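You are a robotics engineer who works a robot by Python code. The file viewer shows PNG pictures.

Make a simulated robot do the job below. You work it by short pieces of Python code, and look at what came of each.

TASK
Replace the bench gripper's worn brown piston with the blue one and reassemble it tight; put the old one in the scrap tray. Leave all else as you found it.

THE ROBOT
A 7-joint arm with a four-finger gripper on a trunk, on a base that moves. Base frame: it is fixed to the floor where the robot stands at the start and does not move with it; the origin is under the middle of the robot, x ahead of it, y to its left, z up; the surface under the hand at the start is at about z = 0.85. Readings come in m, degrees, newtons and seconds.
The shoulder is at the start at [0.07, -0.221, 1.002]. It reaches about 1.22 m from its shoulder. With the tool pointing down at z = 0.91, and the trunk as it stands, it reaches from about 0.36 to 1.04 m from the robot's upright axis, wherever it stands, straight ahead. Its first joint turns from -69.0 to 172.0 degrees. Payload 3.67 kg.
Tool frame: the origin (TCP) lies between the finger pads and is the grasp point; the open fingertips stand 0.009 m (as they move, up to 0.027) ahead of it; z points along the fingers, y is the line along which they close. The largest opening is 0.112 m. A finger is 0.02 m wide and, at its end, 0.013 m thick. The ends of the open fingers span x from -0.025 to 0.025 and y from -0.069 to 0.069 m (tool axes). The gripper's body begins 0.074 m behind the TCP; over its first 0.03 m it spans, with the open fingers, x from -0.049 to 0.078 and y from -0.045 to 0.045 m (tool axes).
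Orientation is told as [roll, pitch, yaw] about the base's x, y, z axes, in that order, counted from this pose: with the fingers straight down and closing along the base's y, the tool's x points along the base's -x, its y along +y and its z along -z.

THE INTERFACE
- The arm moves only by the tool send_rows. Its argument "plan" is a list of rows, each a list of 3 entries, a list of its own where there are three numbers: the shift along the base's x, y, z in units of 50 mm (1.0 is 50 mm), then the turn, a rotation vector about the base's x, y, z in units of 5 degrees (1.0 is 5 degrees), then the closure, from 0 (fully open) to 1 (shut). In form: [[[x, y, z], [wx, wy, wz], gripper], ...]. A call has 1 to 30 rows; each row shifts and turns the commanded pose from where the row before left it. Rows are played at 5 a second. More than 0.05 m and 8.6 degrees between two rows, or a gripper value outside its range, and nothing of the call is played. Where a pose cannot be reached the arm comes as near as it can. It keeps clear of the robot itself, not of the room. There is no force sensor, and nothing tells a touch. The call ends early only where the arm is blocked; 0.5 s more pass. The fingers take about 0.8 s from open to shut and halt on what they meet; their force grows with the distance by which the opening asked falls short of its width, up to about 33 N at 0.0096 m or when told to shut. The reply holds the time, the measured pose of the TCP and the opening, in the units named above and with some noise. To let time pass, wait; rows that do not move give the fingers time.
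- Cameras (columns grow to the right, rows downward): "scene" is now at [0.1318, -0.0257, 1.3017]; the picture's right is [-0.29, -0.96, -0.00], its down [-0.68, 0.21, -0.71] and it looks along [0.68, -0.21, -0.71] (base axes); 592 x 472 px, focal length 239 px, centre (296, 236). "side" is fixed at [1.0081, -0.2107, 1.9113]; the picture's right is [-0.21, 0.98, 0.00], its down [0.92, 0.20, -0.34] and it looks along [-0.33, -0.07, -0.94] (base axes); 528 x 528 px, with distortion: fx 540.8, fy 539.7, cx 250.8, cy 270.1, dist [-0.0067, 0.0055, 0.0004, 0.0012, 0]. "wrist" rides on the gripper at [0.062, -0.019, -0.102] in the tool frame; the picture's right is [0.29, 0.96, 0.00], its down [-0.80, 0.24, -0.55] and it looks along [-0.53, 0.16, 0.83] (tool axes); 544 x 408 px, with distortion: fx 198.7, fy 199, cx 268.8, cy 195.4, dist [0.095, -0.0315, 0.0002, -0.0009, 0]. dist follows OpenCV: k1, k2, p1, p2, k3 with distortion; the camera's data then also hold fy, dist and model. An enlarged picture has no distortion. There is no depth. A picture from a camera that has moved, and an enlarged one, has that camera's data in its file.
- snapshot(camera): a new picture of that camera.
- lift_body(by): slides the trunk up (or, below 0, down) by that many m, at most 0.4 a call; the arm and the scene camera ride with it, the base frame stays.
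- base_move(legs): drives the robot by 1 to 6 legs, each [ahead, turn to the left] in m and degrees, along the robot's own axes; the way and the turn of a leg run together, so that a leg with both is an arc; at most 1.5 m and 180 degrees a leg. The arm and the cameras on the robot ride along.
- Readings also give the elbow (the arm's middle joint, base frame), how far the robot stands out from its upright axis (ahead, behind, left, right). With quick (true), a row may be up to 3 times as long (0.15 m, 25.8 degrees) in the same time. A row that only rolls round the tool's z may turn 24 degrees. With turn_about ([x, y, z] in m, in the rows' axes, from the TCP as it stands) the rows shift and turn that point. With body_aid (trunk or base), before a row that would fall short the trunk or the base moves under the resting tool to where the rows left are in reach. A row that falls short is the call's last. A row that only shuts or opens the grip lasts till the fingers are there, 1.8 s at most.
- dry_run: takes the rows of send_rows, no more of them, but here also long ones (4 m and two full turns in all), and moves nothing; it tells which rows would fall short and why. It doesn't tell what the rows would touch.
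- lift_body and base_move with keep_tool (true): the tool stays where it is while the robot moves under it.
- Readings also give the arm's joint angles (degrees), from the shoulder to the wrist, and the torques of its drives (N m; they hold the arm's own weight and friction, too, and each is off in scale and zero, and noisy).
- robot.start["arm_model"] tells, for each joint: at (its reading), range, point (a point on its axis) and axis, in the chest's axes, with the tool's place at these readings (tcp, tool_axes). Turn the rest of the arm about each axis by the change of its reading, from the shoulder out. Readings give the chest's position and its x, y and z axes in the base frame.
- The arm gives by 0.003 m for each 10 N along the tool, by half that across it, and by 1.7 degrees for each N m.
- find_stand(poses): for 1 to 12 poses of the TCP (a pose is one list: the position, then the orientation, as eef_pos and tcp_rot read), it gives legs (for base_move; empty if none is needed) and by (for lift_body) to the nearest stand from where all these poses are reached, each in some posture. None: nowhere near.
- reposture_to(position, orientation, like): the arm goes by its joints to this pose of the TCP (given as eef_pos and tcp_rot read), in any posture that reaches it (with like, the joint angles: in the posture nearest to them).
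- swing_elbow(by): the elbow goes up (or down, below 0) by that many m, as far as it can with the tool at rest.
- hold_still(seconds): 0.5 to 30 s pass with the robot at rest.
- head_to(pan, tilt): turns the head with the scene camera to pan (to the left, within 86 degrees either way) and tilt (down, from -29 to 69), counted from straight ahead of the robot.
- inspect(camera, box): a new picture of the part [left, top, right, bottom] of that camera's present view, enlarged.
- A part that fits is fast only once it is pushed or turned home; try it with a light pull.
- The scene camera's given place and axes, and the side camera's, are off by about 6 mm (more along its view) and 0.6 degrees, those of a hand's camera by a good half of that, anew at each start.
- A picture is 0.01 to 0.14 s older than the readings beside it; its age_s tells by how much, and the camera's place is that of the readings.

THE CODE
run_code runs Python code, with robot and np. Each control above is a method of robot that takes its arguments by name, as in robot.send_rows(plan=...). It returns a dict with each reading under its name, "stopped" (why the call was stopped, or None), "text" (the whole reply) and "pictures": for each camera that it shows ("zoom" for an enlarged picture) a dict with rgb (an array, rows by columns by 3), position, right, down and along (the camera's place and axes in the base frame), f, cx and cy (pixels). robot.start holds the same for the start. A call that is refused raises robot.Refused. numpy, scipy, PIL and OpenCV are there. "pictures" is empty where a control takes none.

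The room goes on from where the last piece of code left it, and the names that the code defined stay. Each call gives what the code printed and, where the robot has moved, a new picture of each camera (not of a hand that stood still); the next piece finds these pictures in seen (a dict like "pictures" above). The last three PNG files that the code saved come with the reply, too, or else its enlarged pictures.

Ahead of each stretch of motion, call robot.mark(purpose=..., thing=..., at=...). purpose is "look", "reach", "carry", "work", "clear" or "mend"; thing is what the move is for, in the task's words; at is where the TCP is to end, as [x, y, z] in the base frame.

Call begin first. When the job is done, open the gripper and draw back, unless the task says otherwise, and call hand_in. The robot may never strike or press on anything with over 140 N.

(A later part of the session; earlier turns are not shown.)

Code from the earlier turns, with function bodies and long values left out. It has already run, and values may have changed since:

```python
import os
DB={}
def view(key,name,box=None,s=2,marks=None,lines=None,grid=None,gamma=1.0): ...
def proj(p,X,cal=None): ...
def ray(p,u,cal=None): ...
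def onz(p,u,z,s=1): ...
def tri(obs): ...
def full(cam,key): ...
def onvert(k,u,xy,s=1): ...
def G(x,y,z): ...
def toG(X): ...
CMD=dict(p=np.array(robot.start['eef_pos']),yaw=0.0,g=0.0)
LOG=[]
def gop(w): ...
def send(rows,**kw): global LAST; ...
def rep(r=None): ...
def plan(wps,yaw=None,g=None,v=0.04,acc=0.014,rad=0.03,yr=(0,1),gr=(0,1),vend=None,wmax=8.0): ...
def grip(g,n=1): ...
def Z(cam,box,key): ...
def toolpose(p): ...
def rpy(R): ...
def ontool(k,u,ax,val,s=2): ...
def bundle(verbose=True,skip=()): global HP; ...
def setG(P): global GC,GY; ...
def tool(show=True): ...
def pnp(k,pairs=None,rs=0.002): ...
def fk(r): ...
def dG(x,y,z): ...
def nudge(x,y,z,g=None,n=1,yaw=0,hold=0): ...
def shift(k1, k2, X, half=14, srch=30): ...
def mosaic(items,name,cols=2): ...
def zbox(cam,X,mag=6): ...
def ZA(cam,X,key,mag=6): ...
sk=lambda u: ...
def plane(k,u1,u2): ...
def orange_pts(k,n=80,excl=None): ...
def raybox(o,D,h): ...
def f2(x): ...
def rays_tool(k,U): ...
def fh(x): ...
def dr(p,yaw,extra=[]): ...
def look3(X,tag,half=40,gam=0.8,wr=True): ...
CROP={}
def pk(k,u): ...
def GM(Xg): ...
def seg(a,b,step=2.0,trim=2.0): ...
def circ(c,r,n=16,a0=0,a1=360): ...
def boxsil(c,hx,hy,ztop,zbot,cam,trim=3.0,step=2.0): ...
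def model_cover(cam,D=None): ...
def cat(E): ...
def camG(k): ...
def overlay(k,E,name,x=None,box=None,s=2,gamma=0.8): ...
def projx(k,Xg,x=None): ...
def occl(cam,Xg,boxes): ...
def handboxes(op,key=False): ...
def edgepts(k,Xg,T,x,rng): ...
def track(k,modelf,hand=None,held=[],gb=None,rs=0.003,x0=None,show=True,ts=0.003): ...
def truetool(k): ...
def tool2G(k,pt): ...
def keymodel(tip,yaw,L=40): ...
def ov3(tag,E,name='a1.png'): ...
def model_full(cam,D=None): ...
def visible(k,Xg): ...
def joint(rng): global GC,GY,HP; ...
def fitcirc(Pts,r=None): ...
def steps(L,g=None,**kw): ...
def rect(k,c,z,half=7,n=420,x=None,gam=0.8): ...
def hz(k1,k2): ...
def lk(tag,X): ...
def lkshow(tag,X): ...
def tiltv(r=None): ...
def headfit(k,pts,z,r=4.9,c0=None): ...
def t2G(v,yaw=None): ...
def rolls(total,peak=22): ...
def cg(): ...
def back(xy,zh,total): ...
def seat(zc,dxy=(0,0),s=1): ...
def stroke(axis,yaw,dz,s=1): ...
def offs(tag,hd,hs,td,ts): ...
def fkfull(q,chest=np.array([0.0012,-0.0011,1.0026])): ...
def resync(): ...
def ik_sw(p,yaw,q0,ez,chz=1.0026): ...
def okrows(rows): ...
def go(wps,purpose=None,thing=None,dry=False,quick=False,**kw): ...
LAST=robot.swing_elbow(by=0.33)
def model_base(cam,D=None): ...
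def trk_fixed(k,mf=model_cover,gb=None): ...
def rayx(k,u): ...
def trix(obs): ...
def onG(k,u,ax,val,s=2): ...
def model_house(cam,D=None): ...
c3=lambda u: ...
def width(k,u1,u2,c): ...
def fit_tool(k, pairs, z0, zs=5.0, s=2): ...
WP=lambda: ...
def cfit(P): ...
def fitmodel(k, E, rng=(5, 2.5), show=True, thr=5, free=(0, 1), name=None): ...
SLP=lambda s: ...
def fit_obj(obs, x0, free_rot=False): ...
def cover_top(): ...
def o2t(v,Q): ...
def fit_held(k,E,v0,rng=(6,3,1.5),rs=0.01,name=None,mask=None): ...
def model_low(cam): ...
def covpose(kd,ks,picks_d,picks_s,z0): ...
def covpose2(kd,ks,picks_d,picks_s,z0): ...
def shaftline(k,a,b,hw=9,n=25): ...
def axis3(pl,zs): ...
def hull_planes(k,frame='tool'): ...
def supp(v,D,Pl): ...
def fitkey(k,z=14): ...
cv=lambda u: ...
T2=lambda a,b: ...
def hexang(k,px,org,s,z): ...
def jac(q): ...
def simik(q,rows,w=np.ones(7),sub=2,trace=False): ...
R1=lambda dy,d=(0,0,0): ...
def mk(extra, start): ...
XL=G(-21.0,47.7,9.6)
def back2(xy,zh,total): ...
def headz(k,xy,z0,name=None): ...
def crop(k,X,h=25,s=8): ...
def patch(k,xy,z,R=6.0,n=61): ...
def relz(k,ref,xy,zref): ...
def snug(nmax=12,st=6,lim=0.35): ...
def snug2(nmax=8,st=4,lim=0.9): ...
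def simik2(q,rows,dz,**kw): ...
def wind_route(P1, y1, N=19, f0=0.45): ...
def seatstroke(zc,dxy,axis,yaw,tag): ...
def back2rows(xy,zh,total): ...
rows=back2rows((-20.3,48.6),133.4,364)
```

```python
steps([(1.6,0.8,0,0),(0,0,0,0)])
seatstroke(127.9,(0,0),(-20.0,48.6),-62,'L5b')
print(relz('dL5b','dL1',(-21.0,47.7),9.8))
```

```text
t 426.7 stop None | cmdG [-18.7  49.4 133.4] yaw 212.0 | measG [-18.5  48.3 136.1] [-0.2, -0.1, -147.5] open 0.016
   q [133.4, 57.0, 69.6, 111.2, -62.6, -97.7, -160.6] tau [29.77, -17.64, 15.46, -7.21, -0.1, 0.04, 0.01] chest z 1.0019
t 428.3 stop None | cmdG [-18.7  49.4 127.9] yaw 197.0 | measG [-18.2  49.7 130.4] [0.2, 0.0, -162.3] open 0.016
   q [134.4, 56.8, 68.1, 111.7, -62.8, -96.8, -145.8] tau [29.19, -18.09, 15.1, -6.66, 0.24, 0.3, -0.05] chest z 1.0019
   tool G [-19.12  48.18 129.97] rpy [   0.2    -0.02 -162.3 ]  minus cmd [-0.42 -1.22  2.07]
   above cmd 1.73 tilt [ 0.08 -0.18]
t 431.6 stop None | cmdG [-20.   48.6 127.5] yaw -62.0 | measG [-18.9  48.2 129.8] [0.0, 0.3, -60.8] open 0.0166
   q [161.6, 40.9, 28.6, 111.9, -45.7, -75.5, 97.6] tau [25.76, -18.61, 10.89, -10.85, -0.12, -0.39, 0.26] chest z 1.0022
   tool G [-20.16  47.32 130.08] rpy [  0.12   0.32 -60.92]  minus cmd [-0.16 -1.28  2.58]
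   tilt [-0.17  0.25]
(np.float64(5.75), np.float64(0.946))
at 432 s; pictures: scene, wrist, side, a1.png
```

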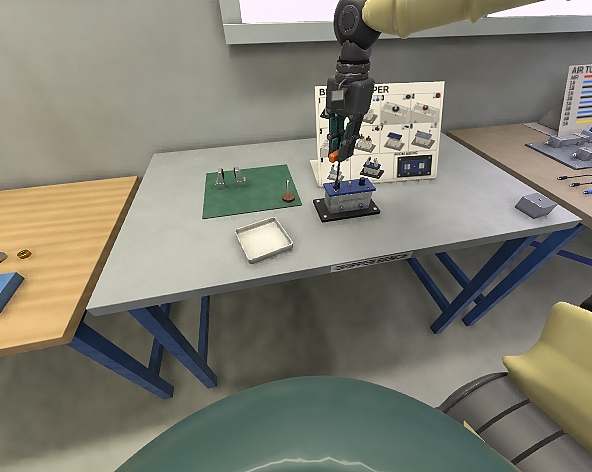

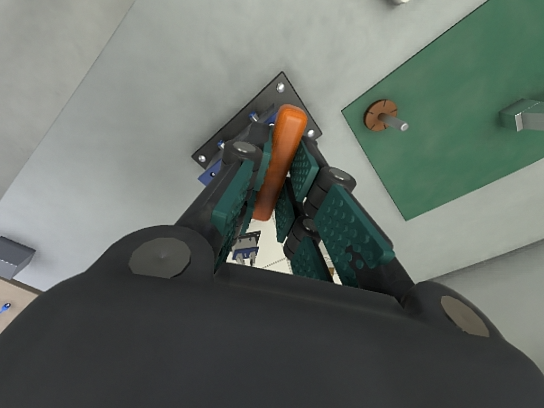

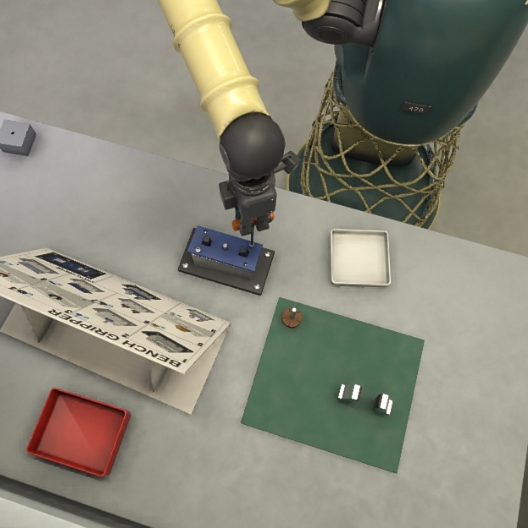

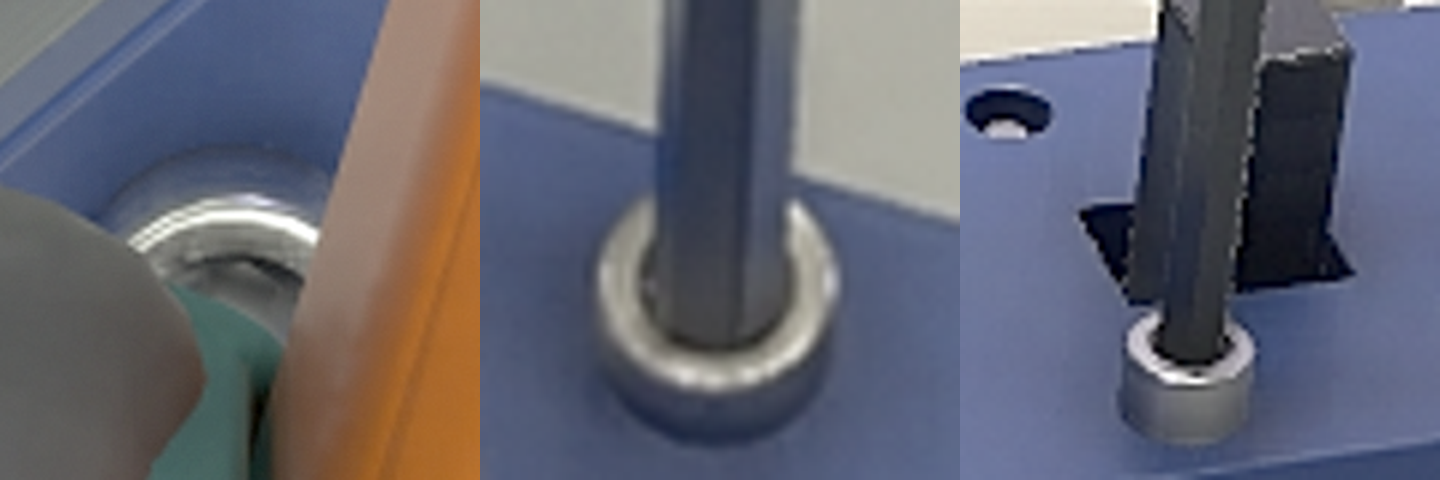

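```python
steps([(0,0,0,-6),(0,0,0,-8),(0,0,0,-8),(0,0,0,-8),(0,0,0,-8),(0,0,0,-6)])
if abs(LAST['joint torques'][6])<0.9 and LAST['opening']<0.0175:
    snug2(3,7,0.92)
lk('L5c',XL); print(relz('dL5c','dL1',(-21.0,47.7),9.8))
```

```text
t 433.2 stop None | cmdG [-20.   48.6 127.5] yaw -106.0 | measG [-19.   48.  129.8] [-0.1, 0.3, -104.5] open 0.0166
   q [165.9, 33.3, 19.7, 111.9, -38.2, -69.5, 134.3] tau [26.2, -17.61, 10.36, -13.79, 0.13, 0.55, 0.65] chest z 1.0021
433.9 -113 lag 1.5 tau [25.35, -17.91, 9.33, -13.89, -0.02, 0.38, 0.81] open 0.0166 z 129.8 None
434.5 -120 lag 1.8 tau [23.67, -16.75, 9.21, -13.12, 0.2, 0.32, 0.92] open 0.0166 z 129.8 None
435.3 -127 lag 1.9 tau [25.03, -16.14, 9.9, -14.71, 0.53, 0.78, 0.96] open 0.0166 z 129.8 None
(np.float64(5.7), np.float64(0.936))
at 435 s; pictures: scene, wrist, side, a1.png
```

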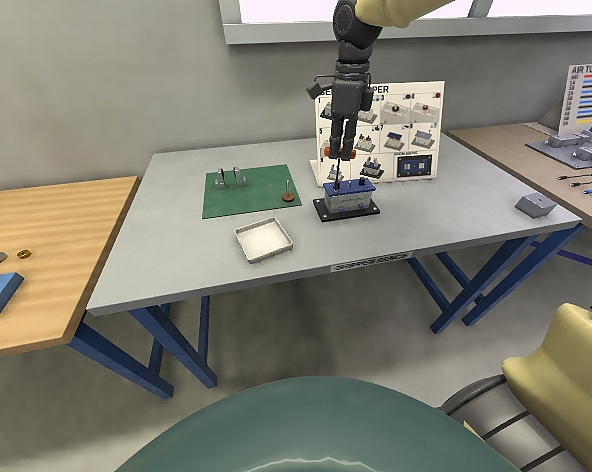

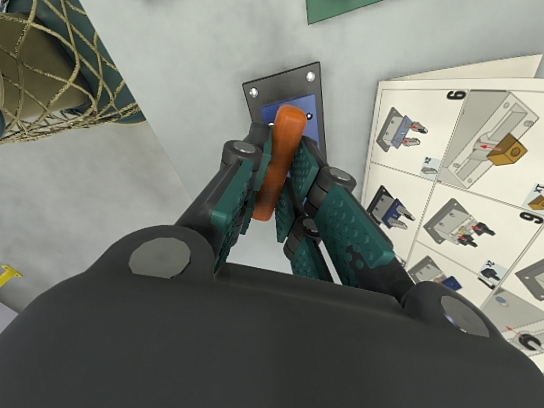

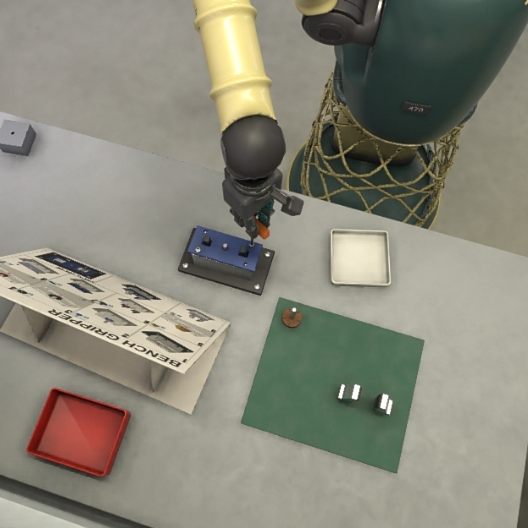

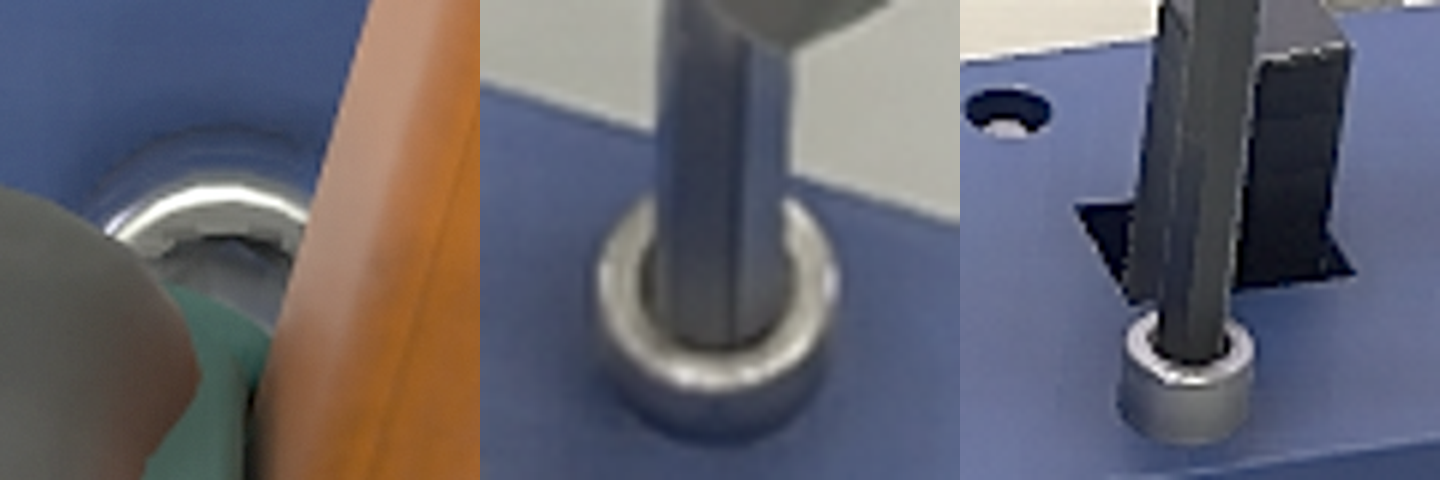

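```python
for c,r in LOG:
    if abs(r['joint torques'][6])>0.3: print(r['t'],np.round(toG(c['p']),1),round(c['yaw']),r['tcp_rot'],r['joint torques'][6],r['opening'])
for c,r in LOG:
    if toG(c['p'])[1]<-400: print(r['t'],np.round(toG(c['p']),1),round(c['yaw'],1),round(c['g'],2),np.round(toG(r['eef_pos']),1),r['joint angles'],r['joint torques'],r['opening'])
```

```text
372.6 [ 22.  -48.  127.6] -126 [-0.3, -0.1, -124.8] 0.41 0.0164
373.3 [ 22.  -48.  127.6] -130 [-0.3, 0.3, -128.7] 0.36 0.0164
373.9 [ 22.  -48.  127.6] -134 [0.1, 0.1, -132.7] 0.53 0.0164
374.4 [ 22.  -48.  127.6] -138 [0.0, 0.3, -136.4] 0.41 0.0164
375.0 [ 22.  -48.  127.6] -142 [-0.1, -0.1, -140.5] 0.54 0.0164
375.5 [ 22.  -48.  127.6] -146 [0.0, 0.1, -144.3] 0.54 0.0164
376.0 [ 22.  -48.  127.6] -152 [0.0, 0.1, -150.0] 0.51 0.0164
376.6 [ 22.  -48.  127.6] -158 [-0.1, 0.0, -156.0] 0.74 0.0164
377.1 [ 22.  -48.  127.6] -164 [-0.2, -0.1, -162.2] 0.79 0.0164
377.7 [ 22.  -48.  127.6] -170 [0.1, -0.1, -167.9] 0.84 0.0164
378.3 [ 22.  -48.  127.6] -176 [0.1, 0.0, -173.8] 0.97 0.0164
433.2 [-20.   48.6 127.5] -106 [-0.1, 0.3, -104.5] 0.65 0.0166
433.9 [-20.   48.6 127.5] -113 [-0.1, 0.2, -111.5] 0.81 0.0166
434.5 [-20.   48.6 127.5] -120 [-0.1, 0.3, -118.2] 0.92 0.0166
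435.3 [-20.   48.6 127.5] -127 [-0.1, 0.0, -125.1] 0.96 0.0166
30.7 [-137.5 -541.2   82.2] -68.3 0.59 [-135.4 -541.    80.4] [157.7, 24.5, -58.4, 85.6, 7.7, -62.8, 3.6] [21.55, -33.97, -3.29, -14.44, -0.03, 0.02, -0.05] 0.0457
32.4 [-134.8 -537.2   51.2] -68.2 0.73 [-132.3 -537.3   52.1] [157.0, 25.3, -57.5, 87.6, 8.2, -59.6, 3.6] [22.23, -34.17, -2.91, -14.31, 0.07, 0.05, -0.04] 0.0301
32.9 [-134.8 -537.2   51.2] -68.2 1.0 [-132.3 -537.8   51.7] [157.0, 25.4, -57.4, 87.4, 8.0, -59.7, 3.2] [22.23, -33.96, -2.91, -14.05, -0.04, 0.05, 0.0] 0.0159
34.6 [-134.8 -537.2  101.2] -68.2 1.0 [-132.1 -536.9  102.2] [158.6, 23.5, -58.4, 84.9, 7.6, -64.6, 3.6] [21.6, -33.84, -2.9, -15.32, -0.06, -0.04, -0.01] 0.0159
147.7 [-134.8 -537.2   92.2] -68.2 1.0 [ -79.7 -277.8  174.1] [169.5, 79.6, 39.6, 102.8, -72.1, -115.2, -5.0] [16.98, -41.29, 16.14, -3.64, 0.11, -0.11, 0.0] 0.0159
156.6 [-134.8 -537.2   91.2] -68.2 1.0 [-133.6 -534.6   92.7] [158.7, 23.7, -58.0, 86.0, 7.1, -63.2, 4.1] [22.1, -34.42, -2.65, -14.95, 0.0, 0.04, -0.02] 0.0159
158.1 [-133.9 -539.7   82.2] -68.2 1.0 [-132.7 -537.1   83.2] [158.3, 24.2, -57.8, 86.0, 7.1, -62.6, 4.1] [22.28, -33.7, -3.17, -14.87, -0.08, -0.1, -0.06] 0.0159
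159.4 [-134.2 -539.7   51. ] -68.2 1.0 [-132.5 -537.    51.1] [157.3, 25.2, -57.2, 87.8, 7.3, -59.3, 4.0] [22.24, -34.75, -2.57, -14.32, 0.09, -0.39, 0.0] 0.0159
160.0 [-134.2 -539.7   51. ] -68.2 0.64 [-133.3 -535.6   52.2] [157.3, 25.2, -57.2, 87.9, 7.3, -59.3, 4.0] [22.58, -33.37, -2.78, -14.79, -0.05, -0.11, -0.03] 0.0401
310.1 [-131.1 -541.9   54. ] -68.2 0.66 [-127.5 -543.    54.2] [154.8, 26.0, -58.0, 84.2, 10.0, -63.9, 2.3] [23.63, -34.2, -3.51, -13.89, -0.08, 0.03, -0.01] 0.0377
311.7 [-131.8 -540.6   50.7] -68.2 0.75 [-128.8 -542.4   51.3] [154.9, 26.4, -57.9, 84.1, 10.0, -64.9, 2.2] [23.19, -34.48, -3.39, -14.32, -0.05, -0.15, -0.05] 0.0284
312.5 [-131.8 -540.6   50.7] -68.2 1.0 [-129.4 -541.4   50.5] [154.8, 26.4, -57.9, 84.1, 10.0, -64.9, 2.2] [22.92, -34.26, -3.06, -14.27, -0.08, -0.16, -0.02] 0.0161
313.2 [-131.8 -540.6   50.7] -68.2 0.8 [-129.6 -541.7   50.8] [154.8, 26.5, -57.9, 84.1, 10.0, -65.0, 2.2] [22.48, -34.67, -3.07, -14.68, -0.03, -0.19, -0.02] 0.0225
313.9 [-131.  -542.1   50.7] -68.2 0.8 [-128.8 -542.5   51.9] [154.6, 26.4, -57.9, 84.0, 9.9, -64.8, 2.3] [23.03, -34.07, -3.23, -14.03, 0.01, -0.11, -0.06] 0.0225
314.4 [-131.  -542.1   50.7] -68.2 1.0 [-128.3 -542.3   52.1] [154.6, 26.4, -57.9, 83.9, 9.9, -64.9, 2.3] [22.82, -34.29, -3.27, -14.23, 0.03, -0.05, -0.04] 0.0162
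316.1 [-134.4 -535.3  110.7] -68.2 1.0 [-132.1 -536.2  112.4] [157.5, 22.5, -59.7, 84.3, 9.4, -65.9, 2.6] [22.58, -32.97, -3.67, -15.29, -0.04, -0.12, -0.06] 0.0162
at 435 s; pictures: none, as the robot has not moved
```

```python
print(LAST['joint angles'],CMD)
c0=dict(CMD); 
pre=[[list(map(float,dG(0,0,1.5)/0.05)),[0,0,0.8],1.0],[list(map(float,dG(0,0,4)/0.05)),[0,0,0.],1.0]]
CMD['p']=CMD['p']+dG(0,0,5.5); CMD['yaw']+=4
rows=pre+plan([G(-20,48.6,175),G(-75,-200,180),G(-133,-539,150),G(-133,-539,102)],yaw=-68.2,yr=(0.45,0.9),v=0.045,rad=0.05)
CMD.update(c0)
print(len(rows)); print(robot.dry_run(plan=rows[:30])['text'])
print(np.round(simik(LAST['joint angles'],rows,trace=True)[::3],0))
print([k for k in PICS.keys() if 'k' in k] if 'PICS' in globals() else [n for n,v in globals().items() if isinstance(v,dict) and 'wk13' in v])
```

```text
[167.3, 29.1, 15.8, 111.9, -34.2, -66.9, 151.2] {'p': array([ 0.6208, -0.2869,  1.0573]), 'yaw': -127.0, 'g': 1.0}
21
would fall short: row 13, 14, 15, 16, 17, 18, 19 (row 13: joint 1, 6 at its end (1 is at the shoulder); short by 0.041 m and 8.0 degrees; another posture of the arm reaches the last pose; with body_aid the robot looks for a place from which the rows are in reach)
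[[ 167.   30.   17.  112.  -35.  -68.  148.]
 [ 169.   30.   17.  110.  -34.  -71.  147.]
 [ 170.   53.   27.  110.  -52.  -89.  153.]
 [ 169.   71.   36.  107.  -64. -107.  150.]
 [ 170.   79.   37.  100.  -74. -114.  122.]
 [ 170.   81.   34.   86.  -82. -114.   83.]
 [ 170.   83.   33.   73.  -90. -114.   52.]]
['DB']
at 435 s; pictures: scene, wrist, side
```

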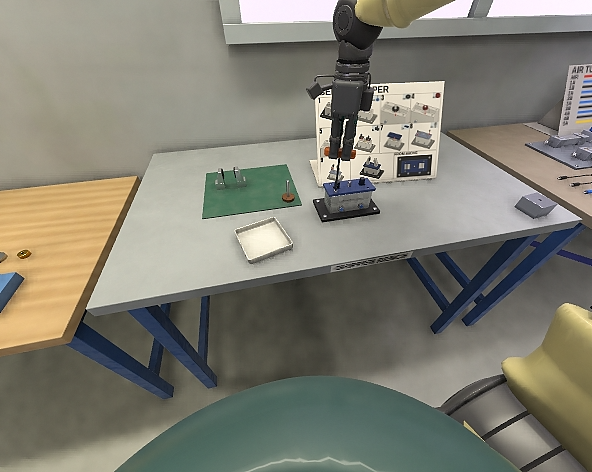

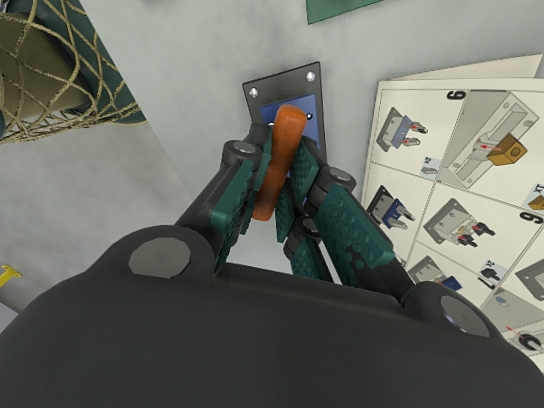

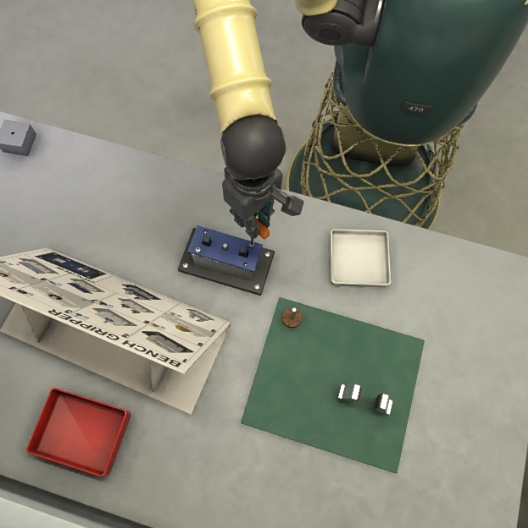

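```python
def mkrows(wps,yaw,yr,dip=0,v=0.045,rad=0.05):
    c0=dict(CMD)
    pre=[[list(map(float,dG(0,0,1.5)/0.05)),[0,0,0.8],1.0],[list(map(float,dG(0,0,4)/0.05)),[0,0,0.],1.0]]
    CMD['p']=CMD['p']+dG(0,0,5.5); CMD['yaw']+=4
    r=plan(wps,yaw=yaw,yr=yr,v=v,rad=rad)
    CMD.update(c0)
    if dip:
        n=len(r); f=np.zeros(n+1); 
        k=np.arange(n+1); f=-dip*np.clip(np.minimum((k-1)/3,(n-3-k)/6),0,1)
        for i in range(n): r[i][1][2]+=float((f[i+1]-f[i])/5)
    return pre+r
q0=LAST['joint angles']
for dip in (0,20):
  for via in [(-20,0),(20,48),(40,20),(60,0),(60,48),(90,20)]:
    rows=mkrows([G(-20,48.6,160),G(via[0],via[1],162),G(via[0]-20,-200,160),G(-133,-539,150),G(-133,-539,102)],-68.2,(0.5,0.9),dip)
    T=simik(q0,rows,trace=True)
    print(dip,via,len(rows),np.round(T[-1]),'max q1',T[:,0].max().round(),'max q7',T[:,6].max().round(), robot.dry_run(plan=rows[:30])['text'][:90])
```

```text
0 (-20, 0) 22 [ 170.   85.   33.   74.  -92. -113.   52.] max q1 170.0 max q7 150.0 would fall short: row 14, 15, 16, 17, 18, 19, 20 (row 14: joint 1, 6 at its end (1 is at t
0 (20, 48) 22 [ 169.   87.   36.   75.  -94. -115.   52.] max q1 170.0 max q7 148.0 would fall short: row 15, 16, 17, 18, 19, 20 (row 15: joint 1, 6 at its end (1 is at the s
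0 (40, 20) 22 [ 169.   87.   36.   75.  -93. -114.   52.] max q1 170.0 max q7 148.0 would fall short: row 16, 17, 18, 19, 20 (row 16: joint 1, 6 at its end (1 is at the shoul
0 (60, 0) 22 [ 169.   86.   35.   75.  -93. -114.   52.] max q1 170.0 max q7 148.0 every row is in reach
0 (60, 48) 22 [ 170.   87.   35.   75.  -93. -115.   52.] max q1 170.0 max q7 148.0 every row is in reach
0 (90, 20) 22 [ 169.   86.   35.   75.  -93. -114.   52.] max q1 169.0 max q7 148.0 every row is in reach
20 (-20, 0) 22 [ 170.   85.   33.   74.  -92. -113.   52.] max q1 170.0 max q7 170.0 would fall short: row 14, 15, 16, 17, 18, 19, 20, 21, 22 (row 14: joint 1, 6 at its end (1
20 (20, 48) 22 [ 170.   87.   35.   75.  -93. -115.   52.] max q1 170.0 max q7 161.0 would fall short: row 15, 16, 17, 18, 19, 20, 21, 22 (row 15: joint 1, 6 at its end (1 is 
20 (40, 20) 22 [ 170.   86.   35.   75.  -93. -114.   52.] max q1 170.0 max q7 157.0 every row is in reach
20 (60, 0) 22 [ 169.   86.   35.   75.  -93. -114.   52.] max q1 170.0 max q7 162.0 every row is in reach
20 (60, 48) 22 [ 170.   87.   35.   75.  -93. -115.   52.] max q1 170.0 max q7 158.0 every row is in reach
20 (90, 20) 22 [169.  31. -49.  85. -12. -65.  16.] max q1 170.0 max q7 157.0 every row is in reach
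at 435 s; pictures: scene, wrist, side
```

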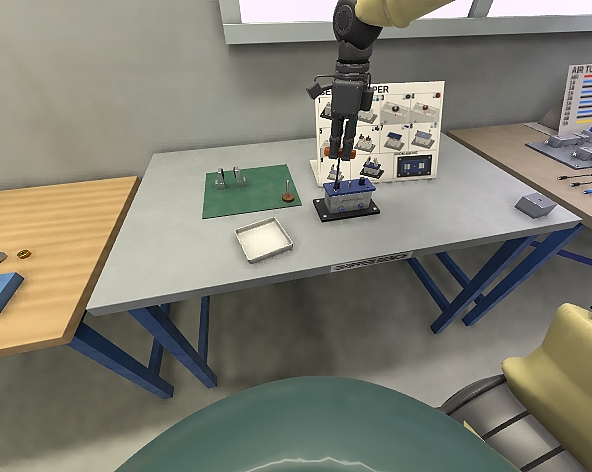

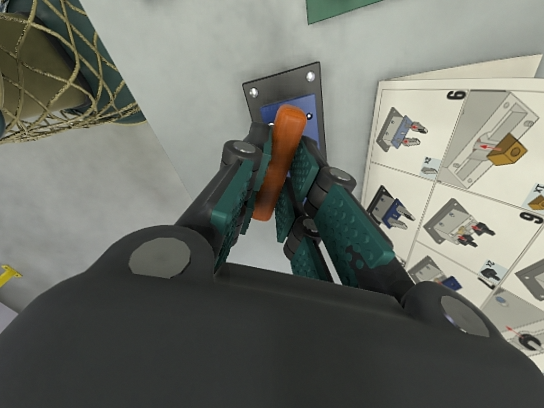

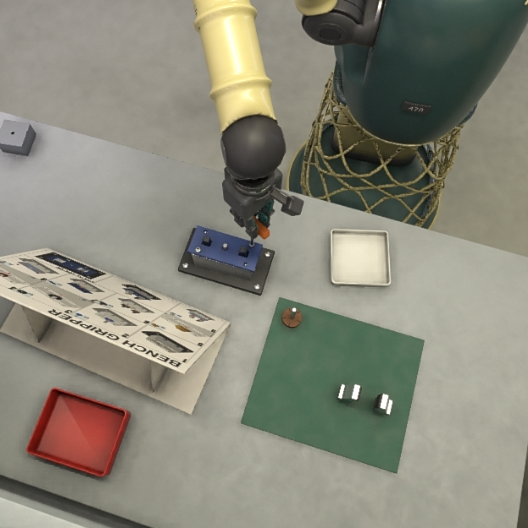

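```python
for dip in (0,15):
  for via in [(50,10),(60,0),(70,10),(85,0)]:
    rows=mkrows([G(-20,48.6,160),G(via[0],via[1],162),G(via[0]-20,-200,160),G(-133,-539,150),G(-133,-539,104)],-68.2,(0.5,0.9),dip)
    ext=[[list(map(float,dG(0,0,220)/0.05)),[0,0,0],1.0]]
    print(dip,via,len(rows),robot.dry_run(plan=rows+ext)['text'][:120])
mosaic([('wk13',[0,0,544,408],1,0.8),('wk5',[0,0,544,408],1,0.8)],'a2.png',cols=2)
```

```text
0 (50, 10) 22 every row is in reach
0 (60, 0) 22 every row is in reach
0 (70, 10) 22 every row is in reach
0 (85, 0) 22 every row is in reach
15 (50, 10) 22 every row is in reach
15 (60, 0) 22 every row is in reach
15 (70, 10) 22 every row is in reach
15 (85, 0) 22 every row is in reach
at 435 s; pictures: scene, wrist, side, a2.png
```

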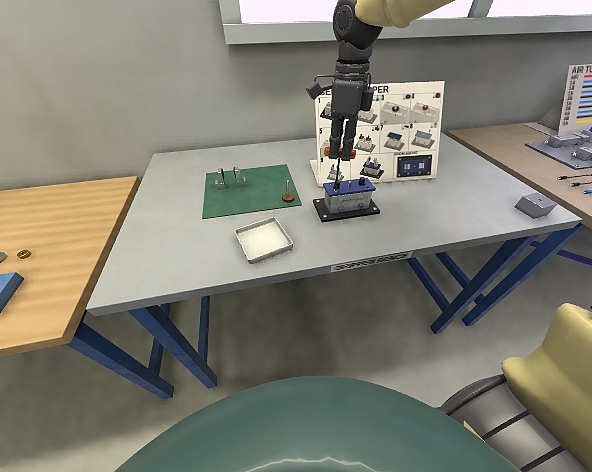

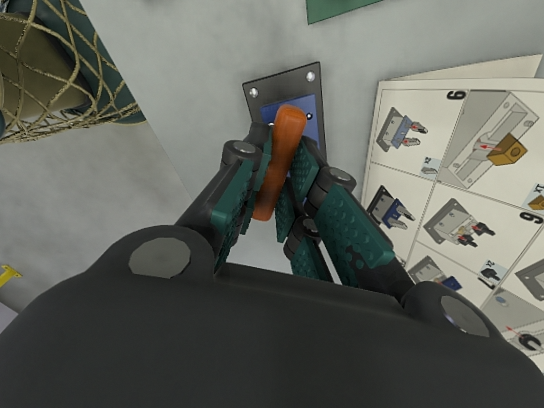

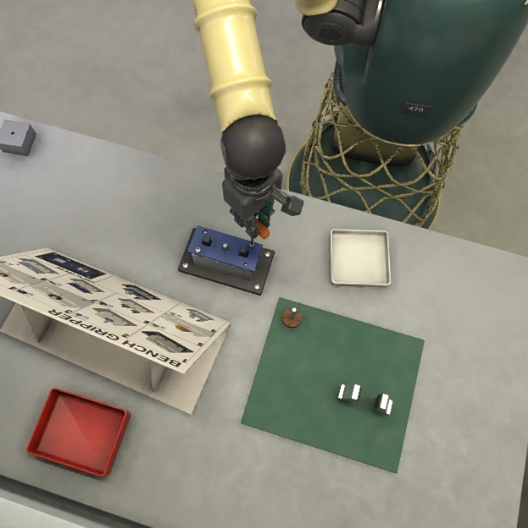

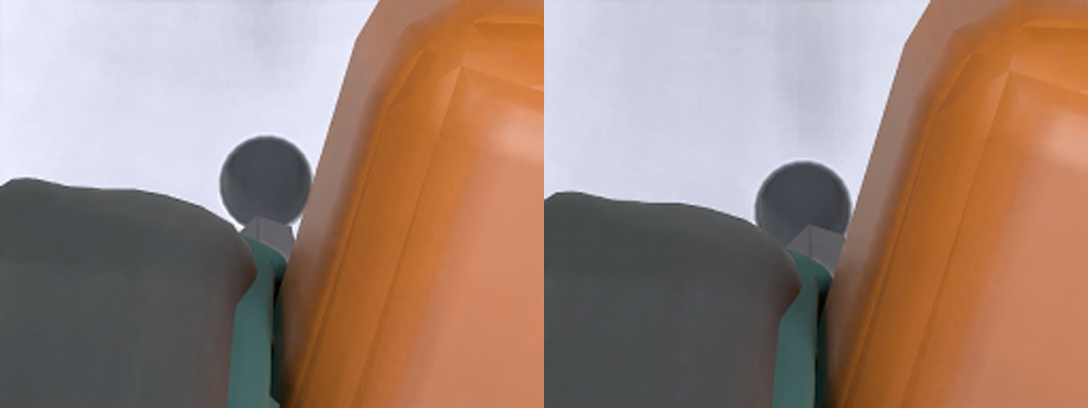

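```python
rows=mkrows([G(-20,48.6,160),G(70,10,162),G(50,-200,160),G(-133,-539,150),G(-133,-539,97)],-68.2,(0.5,0.9),0)
if okrows(rows):
    robot.mark(purpose='carry',thing='hex key back to its stand',at=[float(v) for v in G(-133,-539,97)])
    r=send(rows); rep(r); tool()
    XK=G(-134,-540,-38)
    Z('wrist',[262,116,282,131],'wk20'); ZA('side',XK,'dk20'); ZA('scene',XK,'sk20')
    u=np.round(proj('dk20',XK)).astype(int); v=np.round(proj('sk20',XK)).astype(int); print(u,v)
    mosaic([('wk20',[130,80,410,360],480/280,0.8),('dk20',[u[0]-60,u[1]-60,u[0]+60,u[1]+60],4,0.7),('sk20',[v[0]-60,v[1]-60,v[0]+60,v[1]+60],4,0.7)],'a1.png',cols=3)
```

```text
t 441.4 stop None | cmdG [-133. -539.   97.] yaw -68.2 | measG [-133.3 -539.3   99.8] [0.0, -0.1, -67.6] open 0.016
   q [158.6, 23.7, -58.3, 85.0, 7.1, -64.0, 3.5] tau [22.08, -34.2, -2.61, -14.49, -0.11, 0.1, 0.03] chest z 1.0025
   tool G [-133.23 -539.14   99.47] rpy [ -0.2   -0.23 -67.62]  minus cmd [-0.23 -0.14  2.47]
[ 60 267] [296 236]
at 441 s; pictures: scene, wrist, side, a1.png
```

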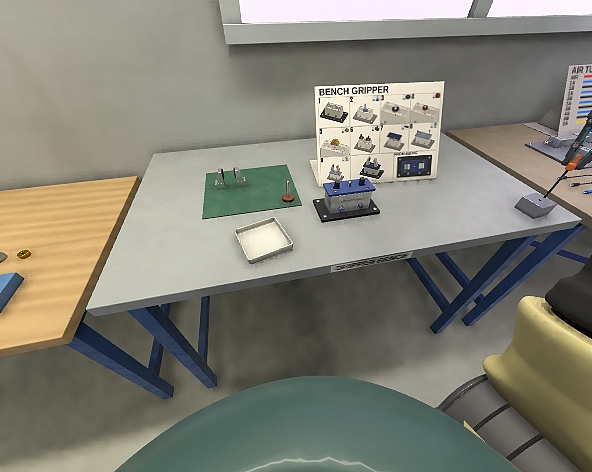

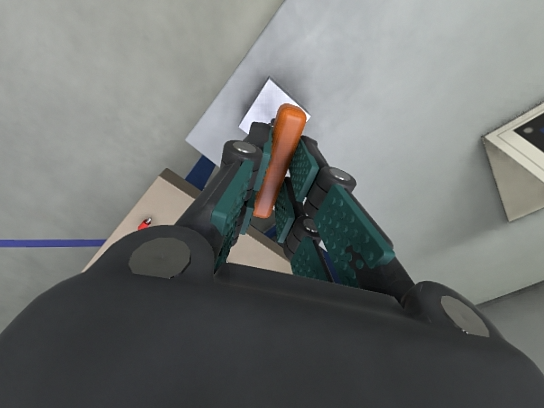

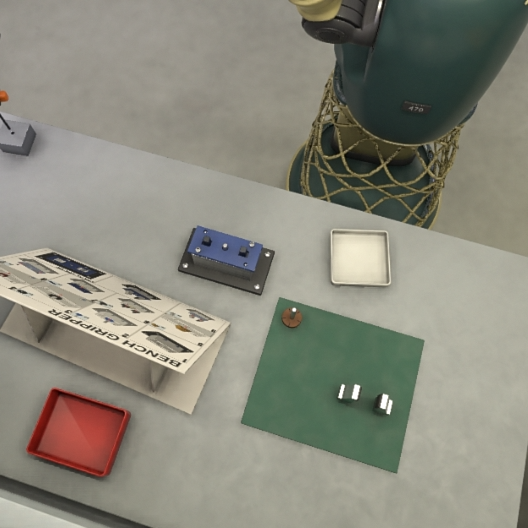

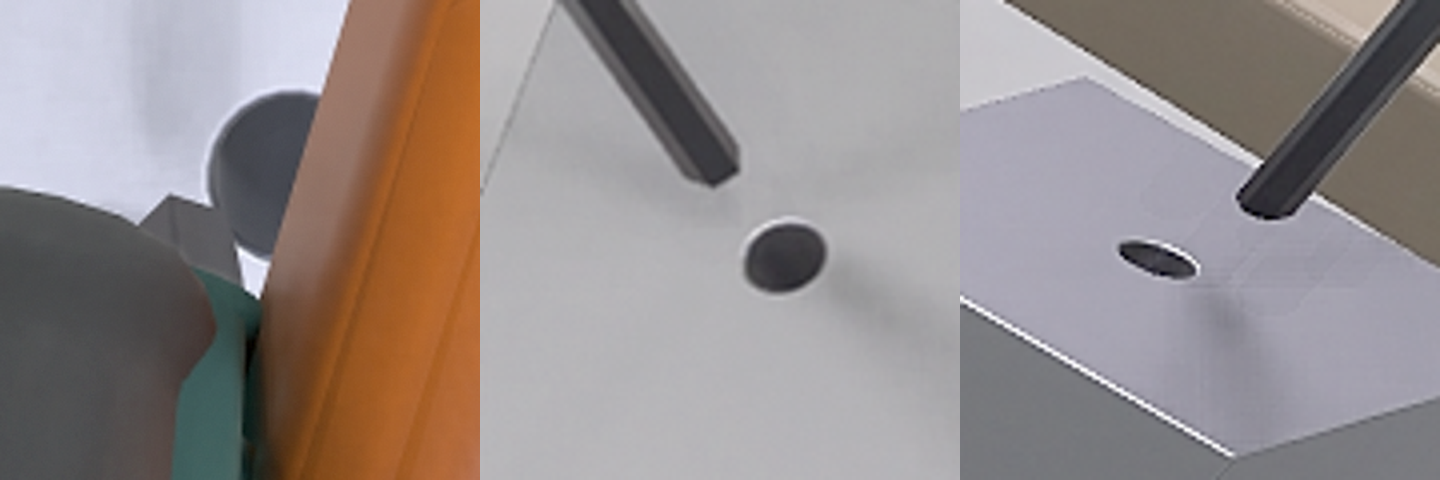

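```python
CROP['dk20']=(u-60,4,np.array([480,0])); CROP['sk20']=(v-60,4,np.array([960,0]))
m=offs('k20',(785,257),(1157,259),(711,163),(1268,204))
```

```text
head [-134.6387 -534.465   -39.2982] tip [-137.3765 -539.1328  -30.1528] move [ 2.7377  4.6678 -9.1454]
at 441 s; pictures: none, as the robot has not moved
```

```python
steps([(1.4,2.2,-2,0),(1.4,2.2,-3,0),(0,0,-2,0),(0,0,0,0)])
def lkk(t):
    Z('wrist',[262,116,282,131],'w'+t); ZA('side',XK,'d'+t); ZA('scene',XK,'s'+t)
    u=np.round(proj('d'+t,XK)).astype(int); v=np.round(proj('s'+t,XK)).astype(int)
    CROP['d'+t]=(u-60,4,np.array([480,0])); CROP['s'+t]=(v-60,4,np.array([960,0]))
    mosaic([('w'+t,[130,80,410,360],480/280,0.8),('d'+t,[u[0]-60,u[1]-60,u[0]+60,u[1]+60],4,0.7),('s'+t,[v[0]-60,v[1]-60,v[0]+60,v[1]+60],4,0.7)],'a1.png',cols=3)
lkk('k21')
```

```text
t 442.3 stop None | cmdG [-130.2 -534.6   90. ] yaw -68.2 | measG [-130.5 -534.9   91.8] [0.0, -0.1, -67.6] open 0.016
   q [158.3, 23.6, -57.9, 85.7, 7.3, -63.2, 3.7] tau [22.45, -33.76, -3.01, -15.11, 0.02, -0.11, -0.08] chest z 1.0025
at 442 s; pictures: scene, wrist, side, a1.png
```

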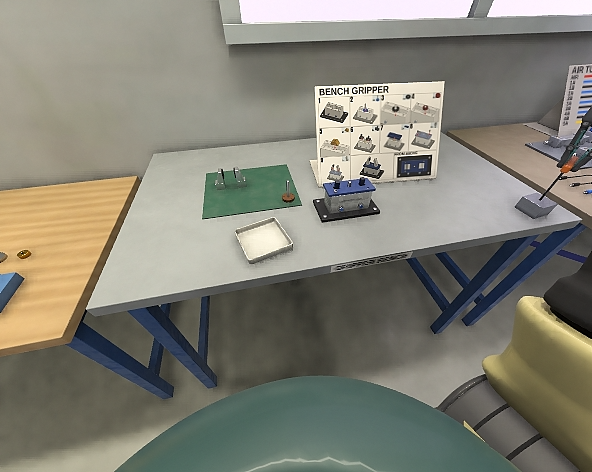

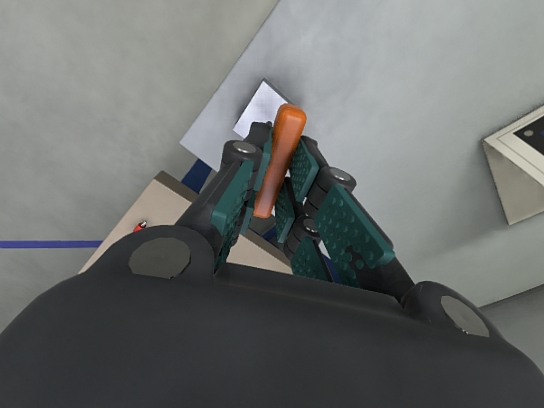

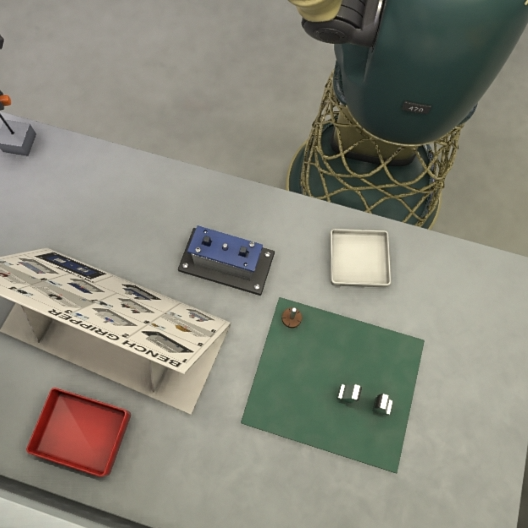

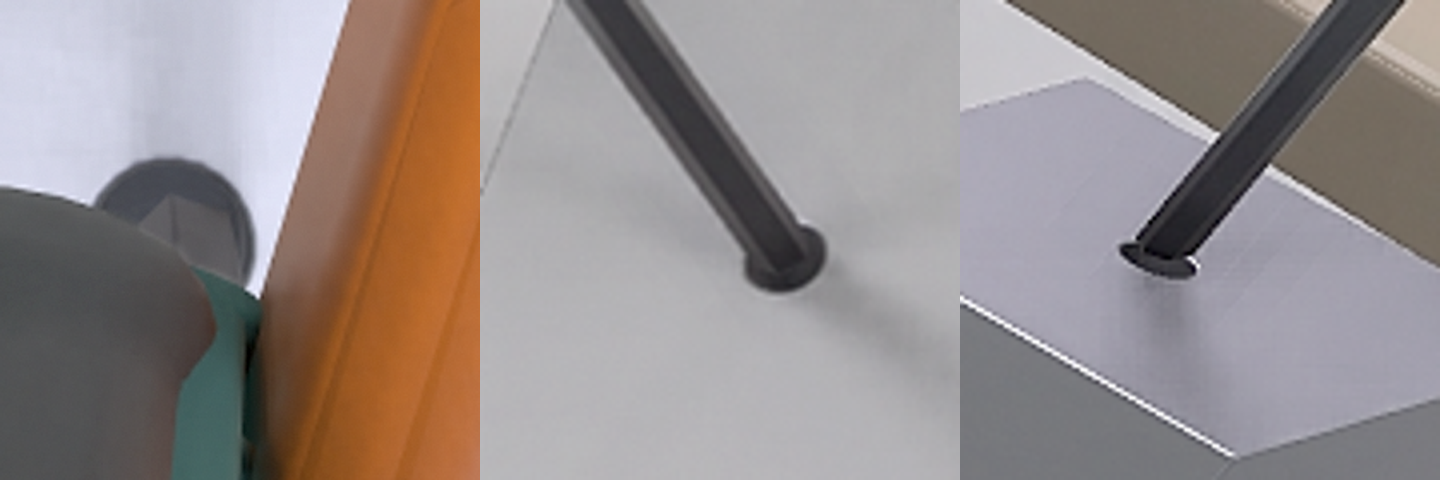

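```python
robot.mark(purpose='carry',thing='hex key back to its stand',at=[float(v) for v in G(-130.4,-535.0,50.5)])
steps([(0,0,-3,0),(0,0,-5,0),(0,0,-7,0),(0,-0.2,-8,0),(-0.2,-0.2,-7,0),(0,0,-5,0),(0,0,-3,0),(0,0,-1.5,0)]); lkk('k22')
```

```text
t 444.1 stop None | cmdG [-130.4 -535.    50.5] yaw -68.2 | measG [-129.6 -535.5   55.7] [-0.1, -0.1, -67.6] open 0.016
   q [156.9, 25.0, -57.1, 87.4, 7.5, -59.8, 3.6] tau [18.65, -28.56, -1.89, -11.36, 0.06, 0.28, -0.04] chest z 1.0027
at 444 s; pictures: scene, wrist, side, a1.png
```

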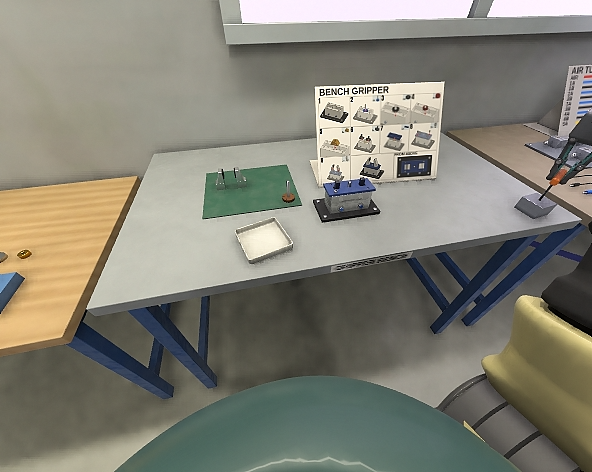

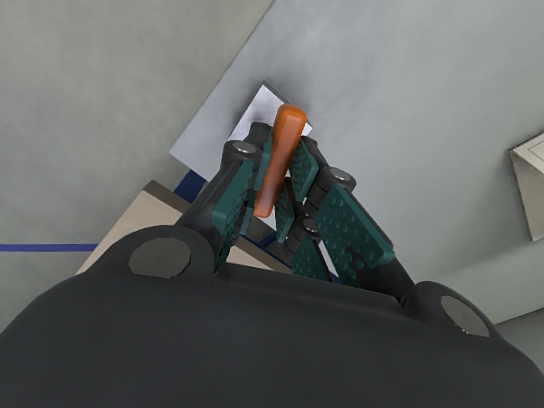

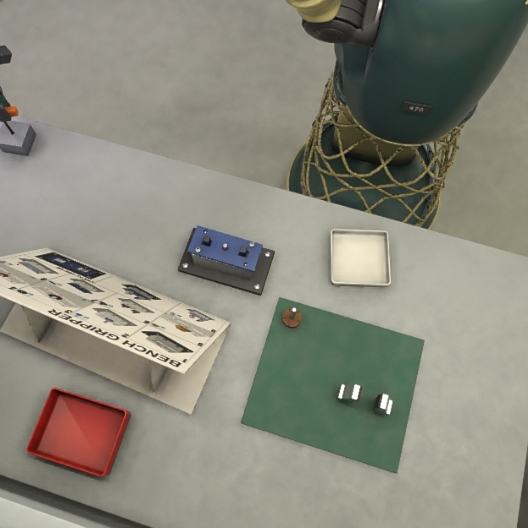

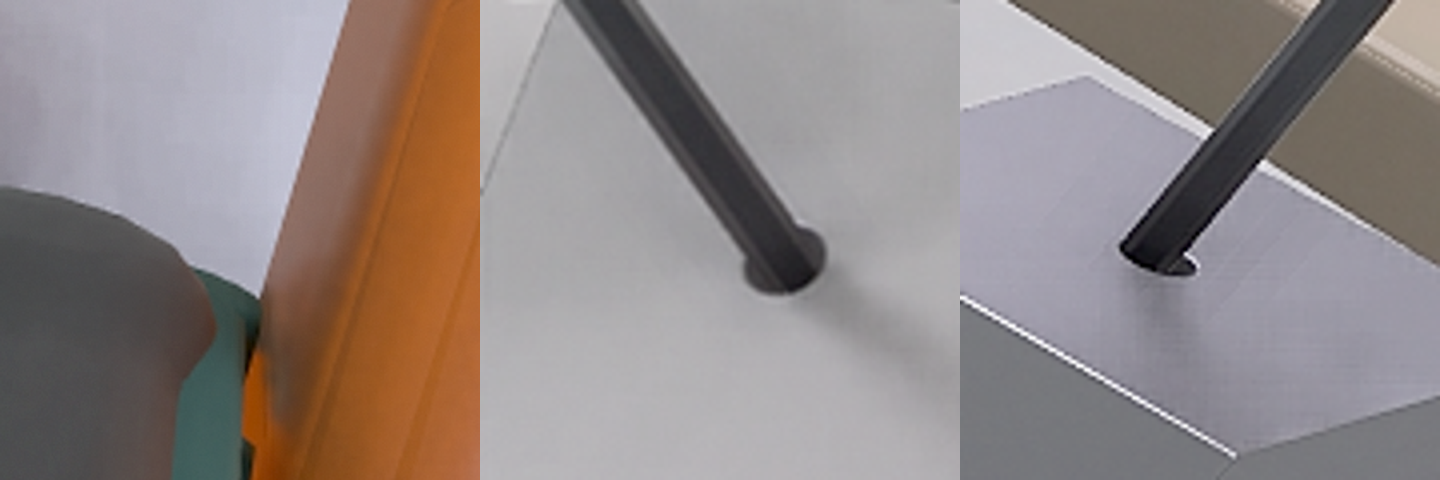

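```python
ZA('side',G(190,297,-45),'djR'); ZA('side',G(190,367,-45),'djL'); ZA('scene',G(190,330,-45),'sj')
mosaic([('djR',[0,0,528,528],1.2,0.8),('djL',[0,0,528,528],1.2,0.8),('sj',[0,0,592,472],1.2,0.8)],'a1.png',cols=3)
print([k for k in DB if 'j' in k.lower()])
```

```text
['wJ', 'dJ', 'sJ', 'djR', 'djL', 'sj']
at 444 s; pictures: none, as the robot has not moved
```

```python
mosaic([('djR',[0,0,528,528],1.4,0.8),('djL',[0,0,528,528],1.4,0.8)],'a2.png',cols=2)
view('sj','a3.png',s=2,gamma=0.8)
print(os.getcwd(),os.listdir('.'))
for c,r in LOG:
    if 10<r['t']<32 : print(r['t'],np.round(toG(c['p']),1),round(c['yaw'],1),round(c['g'],2),np.round(toG(r['eef_pos']),1),r['joint angles'],r['joint torques'],r['opening'])
```

```text
/workdir/runs/start0 ['a1.png', 'now.json', '.link', 'a3.png', 'a2.png', '.new', '.mark', '.shown', 'printed.txt', 'pics']
11.5 [190.2 300.1 -35.6] -95.0 1.0 [192.  302.1 -35.2] [137.7, -12.7, 3.2, 80.7, 8.7, -56.2, 101.2] [44.83, 10.21, -3.5, -14.05, 0.02, 0.04, -0.03] 0.0259
12.4 [190.2 300.1 -42.3] -95.0 1.0 [192.4 303.2 -42.1] [137.2, -12.9, 3.2, 80.6, 8.8, -55.8, 101.3] [44.99, 9.04, -3.21, -14.3, -0.02, -0.01, 0.0] 0.0259
12.9 [190.2 300.1 -43.8] -95.0 1.0 [192.4 302.8 -42.3] [137.2, -12.8, 3.2, 80.7, 8.8, -55.6, 101.1] [42.82, 10.02, -3.91, -12.72, -0.33, -0.15, -0.02] 0.0259
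13.5 [190.2 300.1 -43.8] -95.0 0.57 [192.2 301.8 -43.6] [137.1, -12.7, 3.2, 80.8, 8.8, -55.5, 101.1] [43.87, 9.01, -3.21, -13.73, -0.08, -0.06, 0.05] 0.0475
17.1 [-0.  37.8 36.7] -95.0 0.57 [ 3.1 38.5 38. ] [161.9, 2.5, -7.2, 114.0, -0.2, -47.8, 87.5] [28.49, -4.19, -0.72, -12.9, 0.03, 0.01, 0.01] 0.0475
18.0 [-0.  37.8 36.7] -95.0 1.0 [ 3.3 38.1 37.8] [161.9, 2.6, -7.2, 113.9, -0.2, -47.9, 87.4] [29.89, -4.26, -0.49, -13.83, -0.1, 0.13, -0.01] 0.026
19.7 [-0.  37.8 66.7] -95.0 1.0 [ 1.9 38.8 67.9] [163.9, 2.1, -7.4, 112.6, 0.1, -51.3, 87.2] [27.81, -4.32, -0.57, -14.03, -0.01, -0.12, -0.02] 0.026
23.1 [190.3 370.1 -35.3] -95.0 1.0 [196.1 371.1 -34.9] [135.3, -12.9, 10.3, 75.3, 2.1, -58.7, 110.3] [45.1, 11.39, -1.18, -14.96, 0.07, -0.1, -0.08] 0.026
24.0 [190.3 370.1 -43.3] -95.0 1.0 [194.3 371.5 -40.9] [135.2, -13.1, 10.2, 75.9, 2.2, -57.7, 110.3] [42.71, 9.61, -0.79, -12.49, 0.11, -0.59, -0.01] 0.026
24.8 [190.3 370.1 -43.3] -95.0 0.59 [193.  370.9 -41.9] [135.2, -13.1, 10.2, 76.1, 2.2, -57.6, 110.3] [44.47, 11.63, -1.2, -14.55, -0.03, -0.1, -0.04] 0.0457
30.7 [-137.5 -541.2   82.2] -68.3 0.59 [-135.4 -541.    80.4] [157.7, 24.5, -58.4, 85.6, 7.7, -62.8, 3.6] [21.55, -33.97, -3.29, -14.44, -0.03, 0.02, -0.05] 0.0457
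at 444 s; pictures: a2.png, a3.png
```

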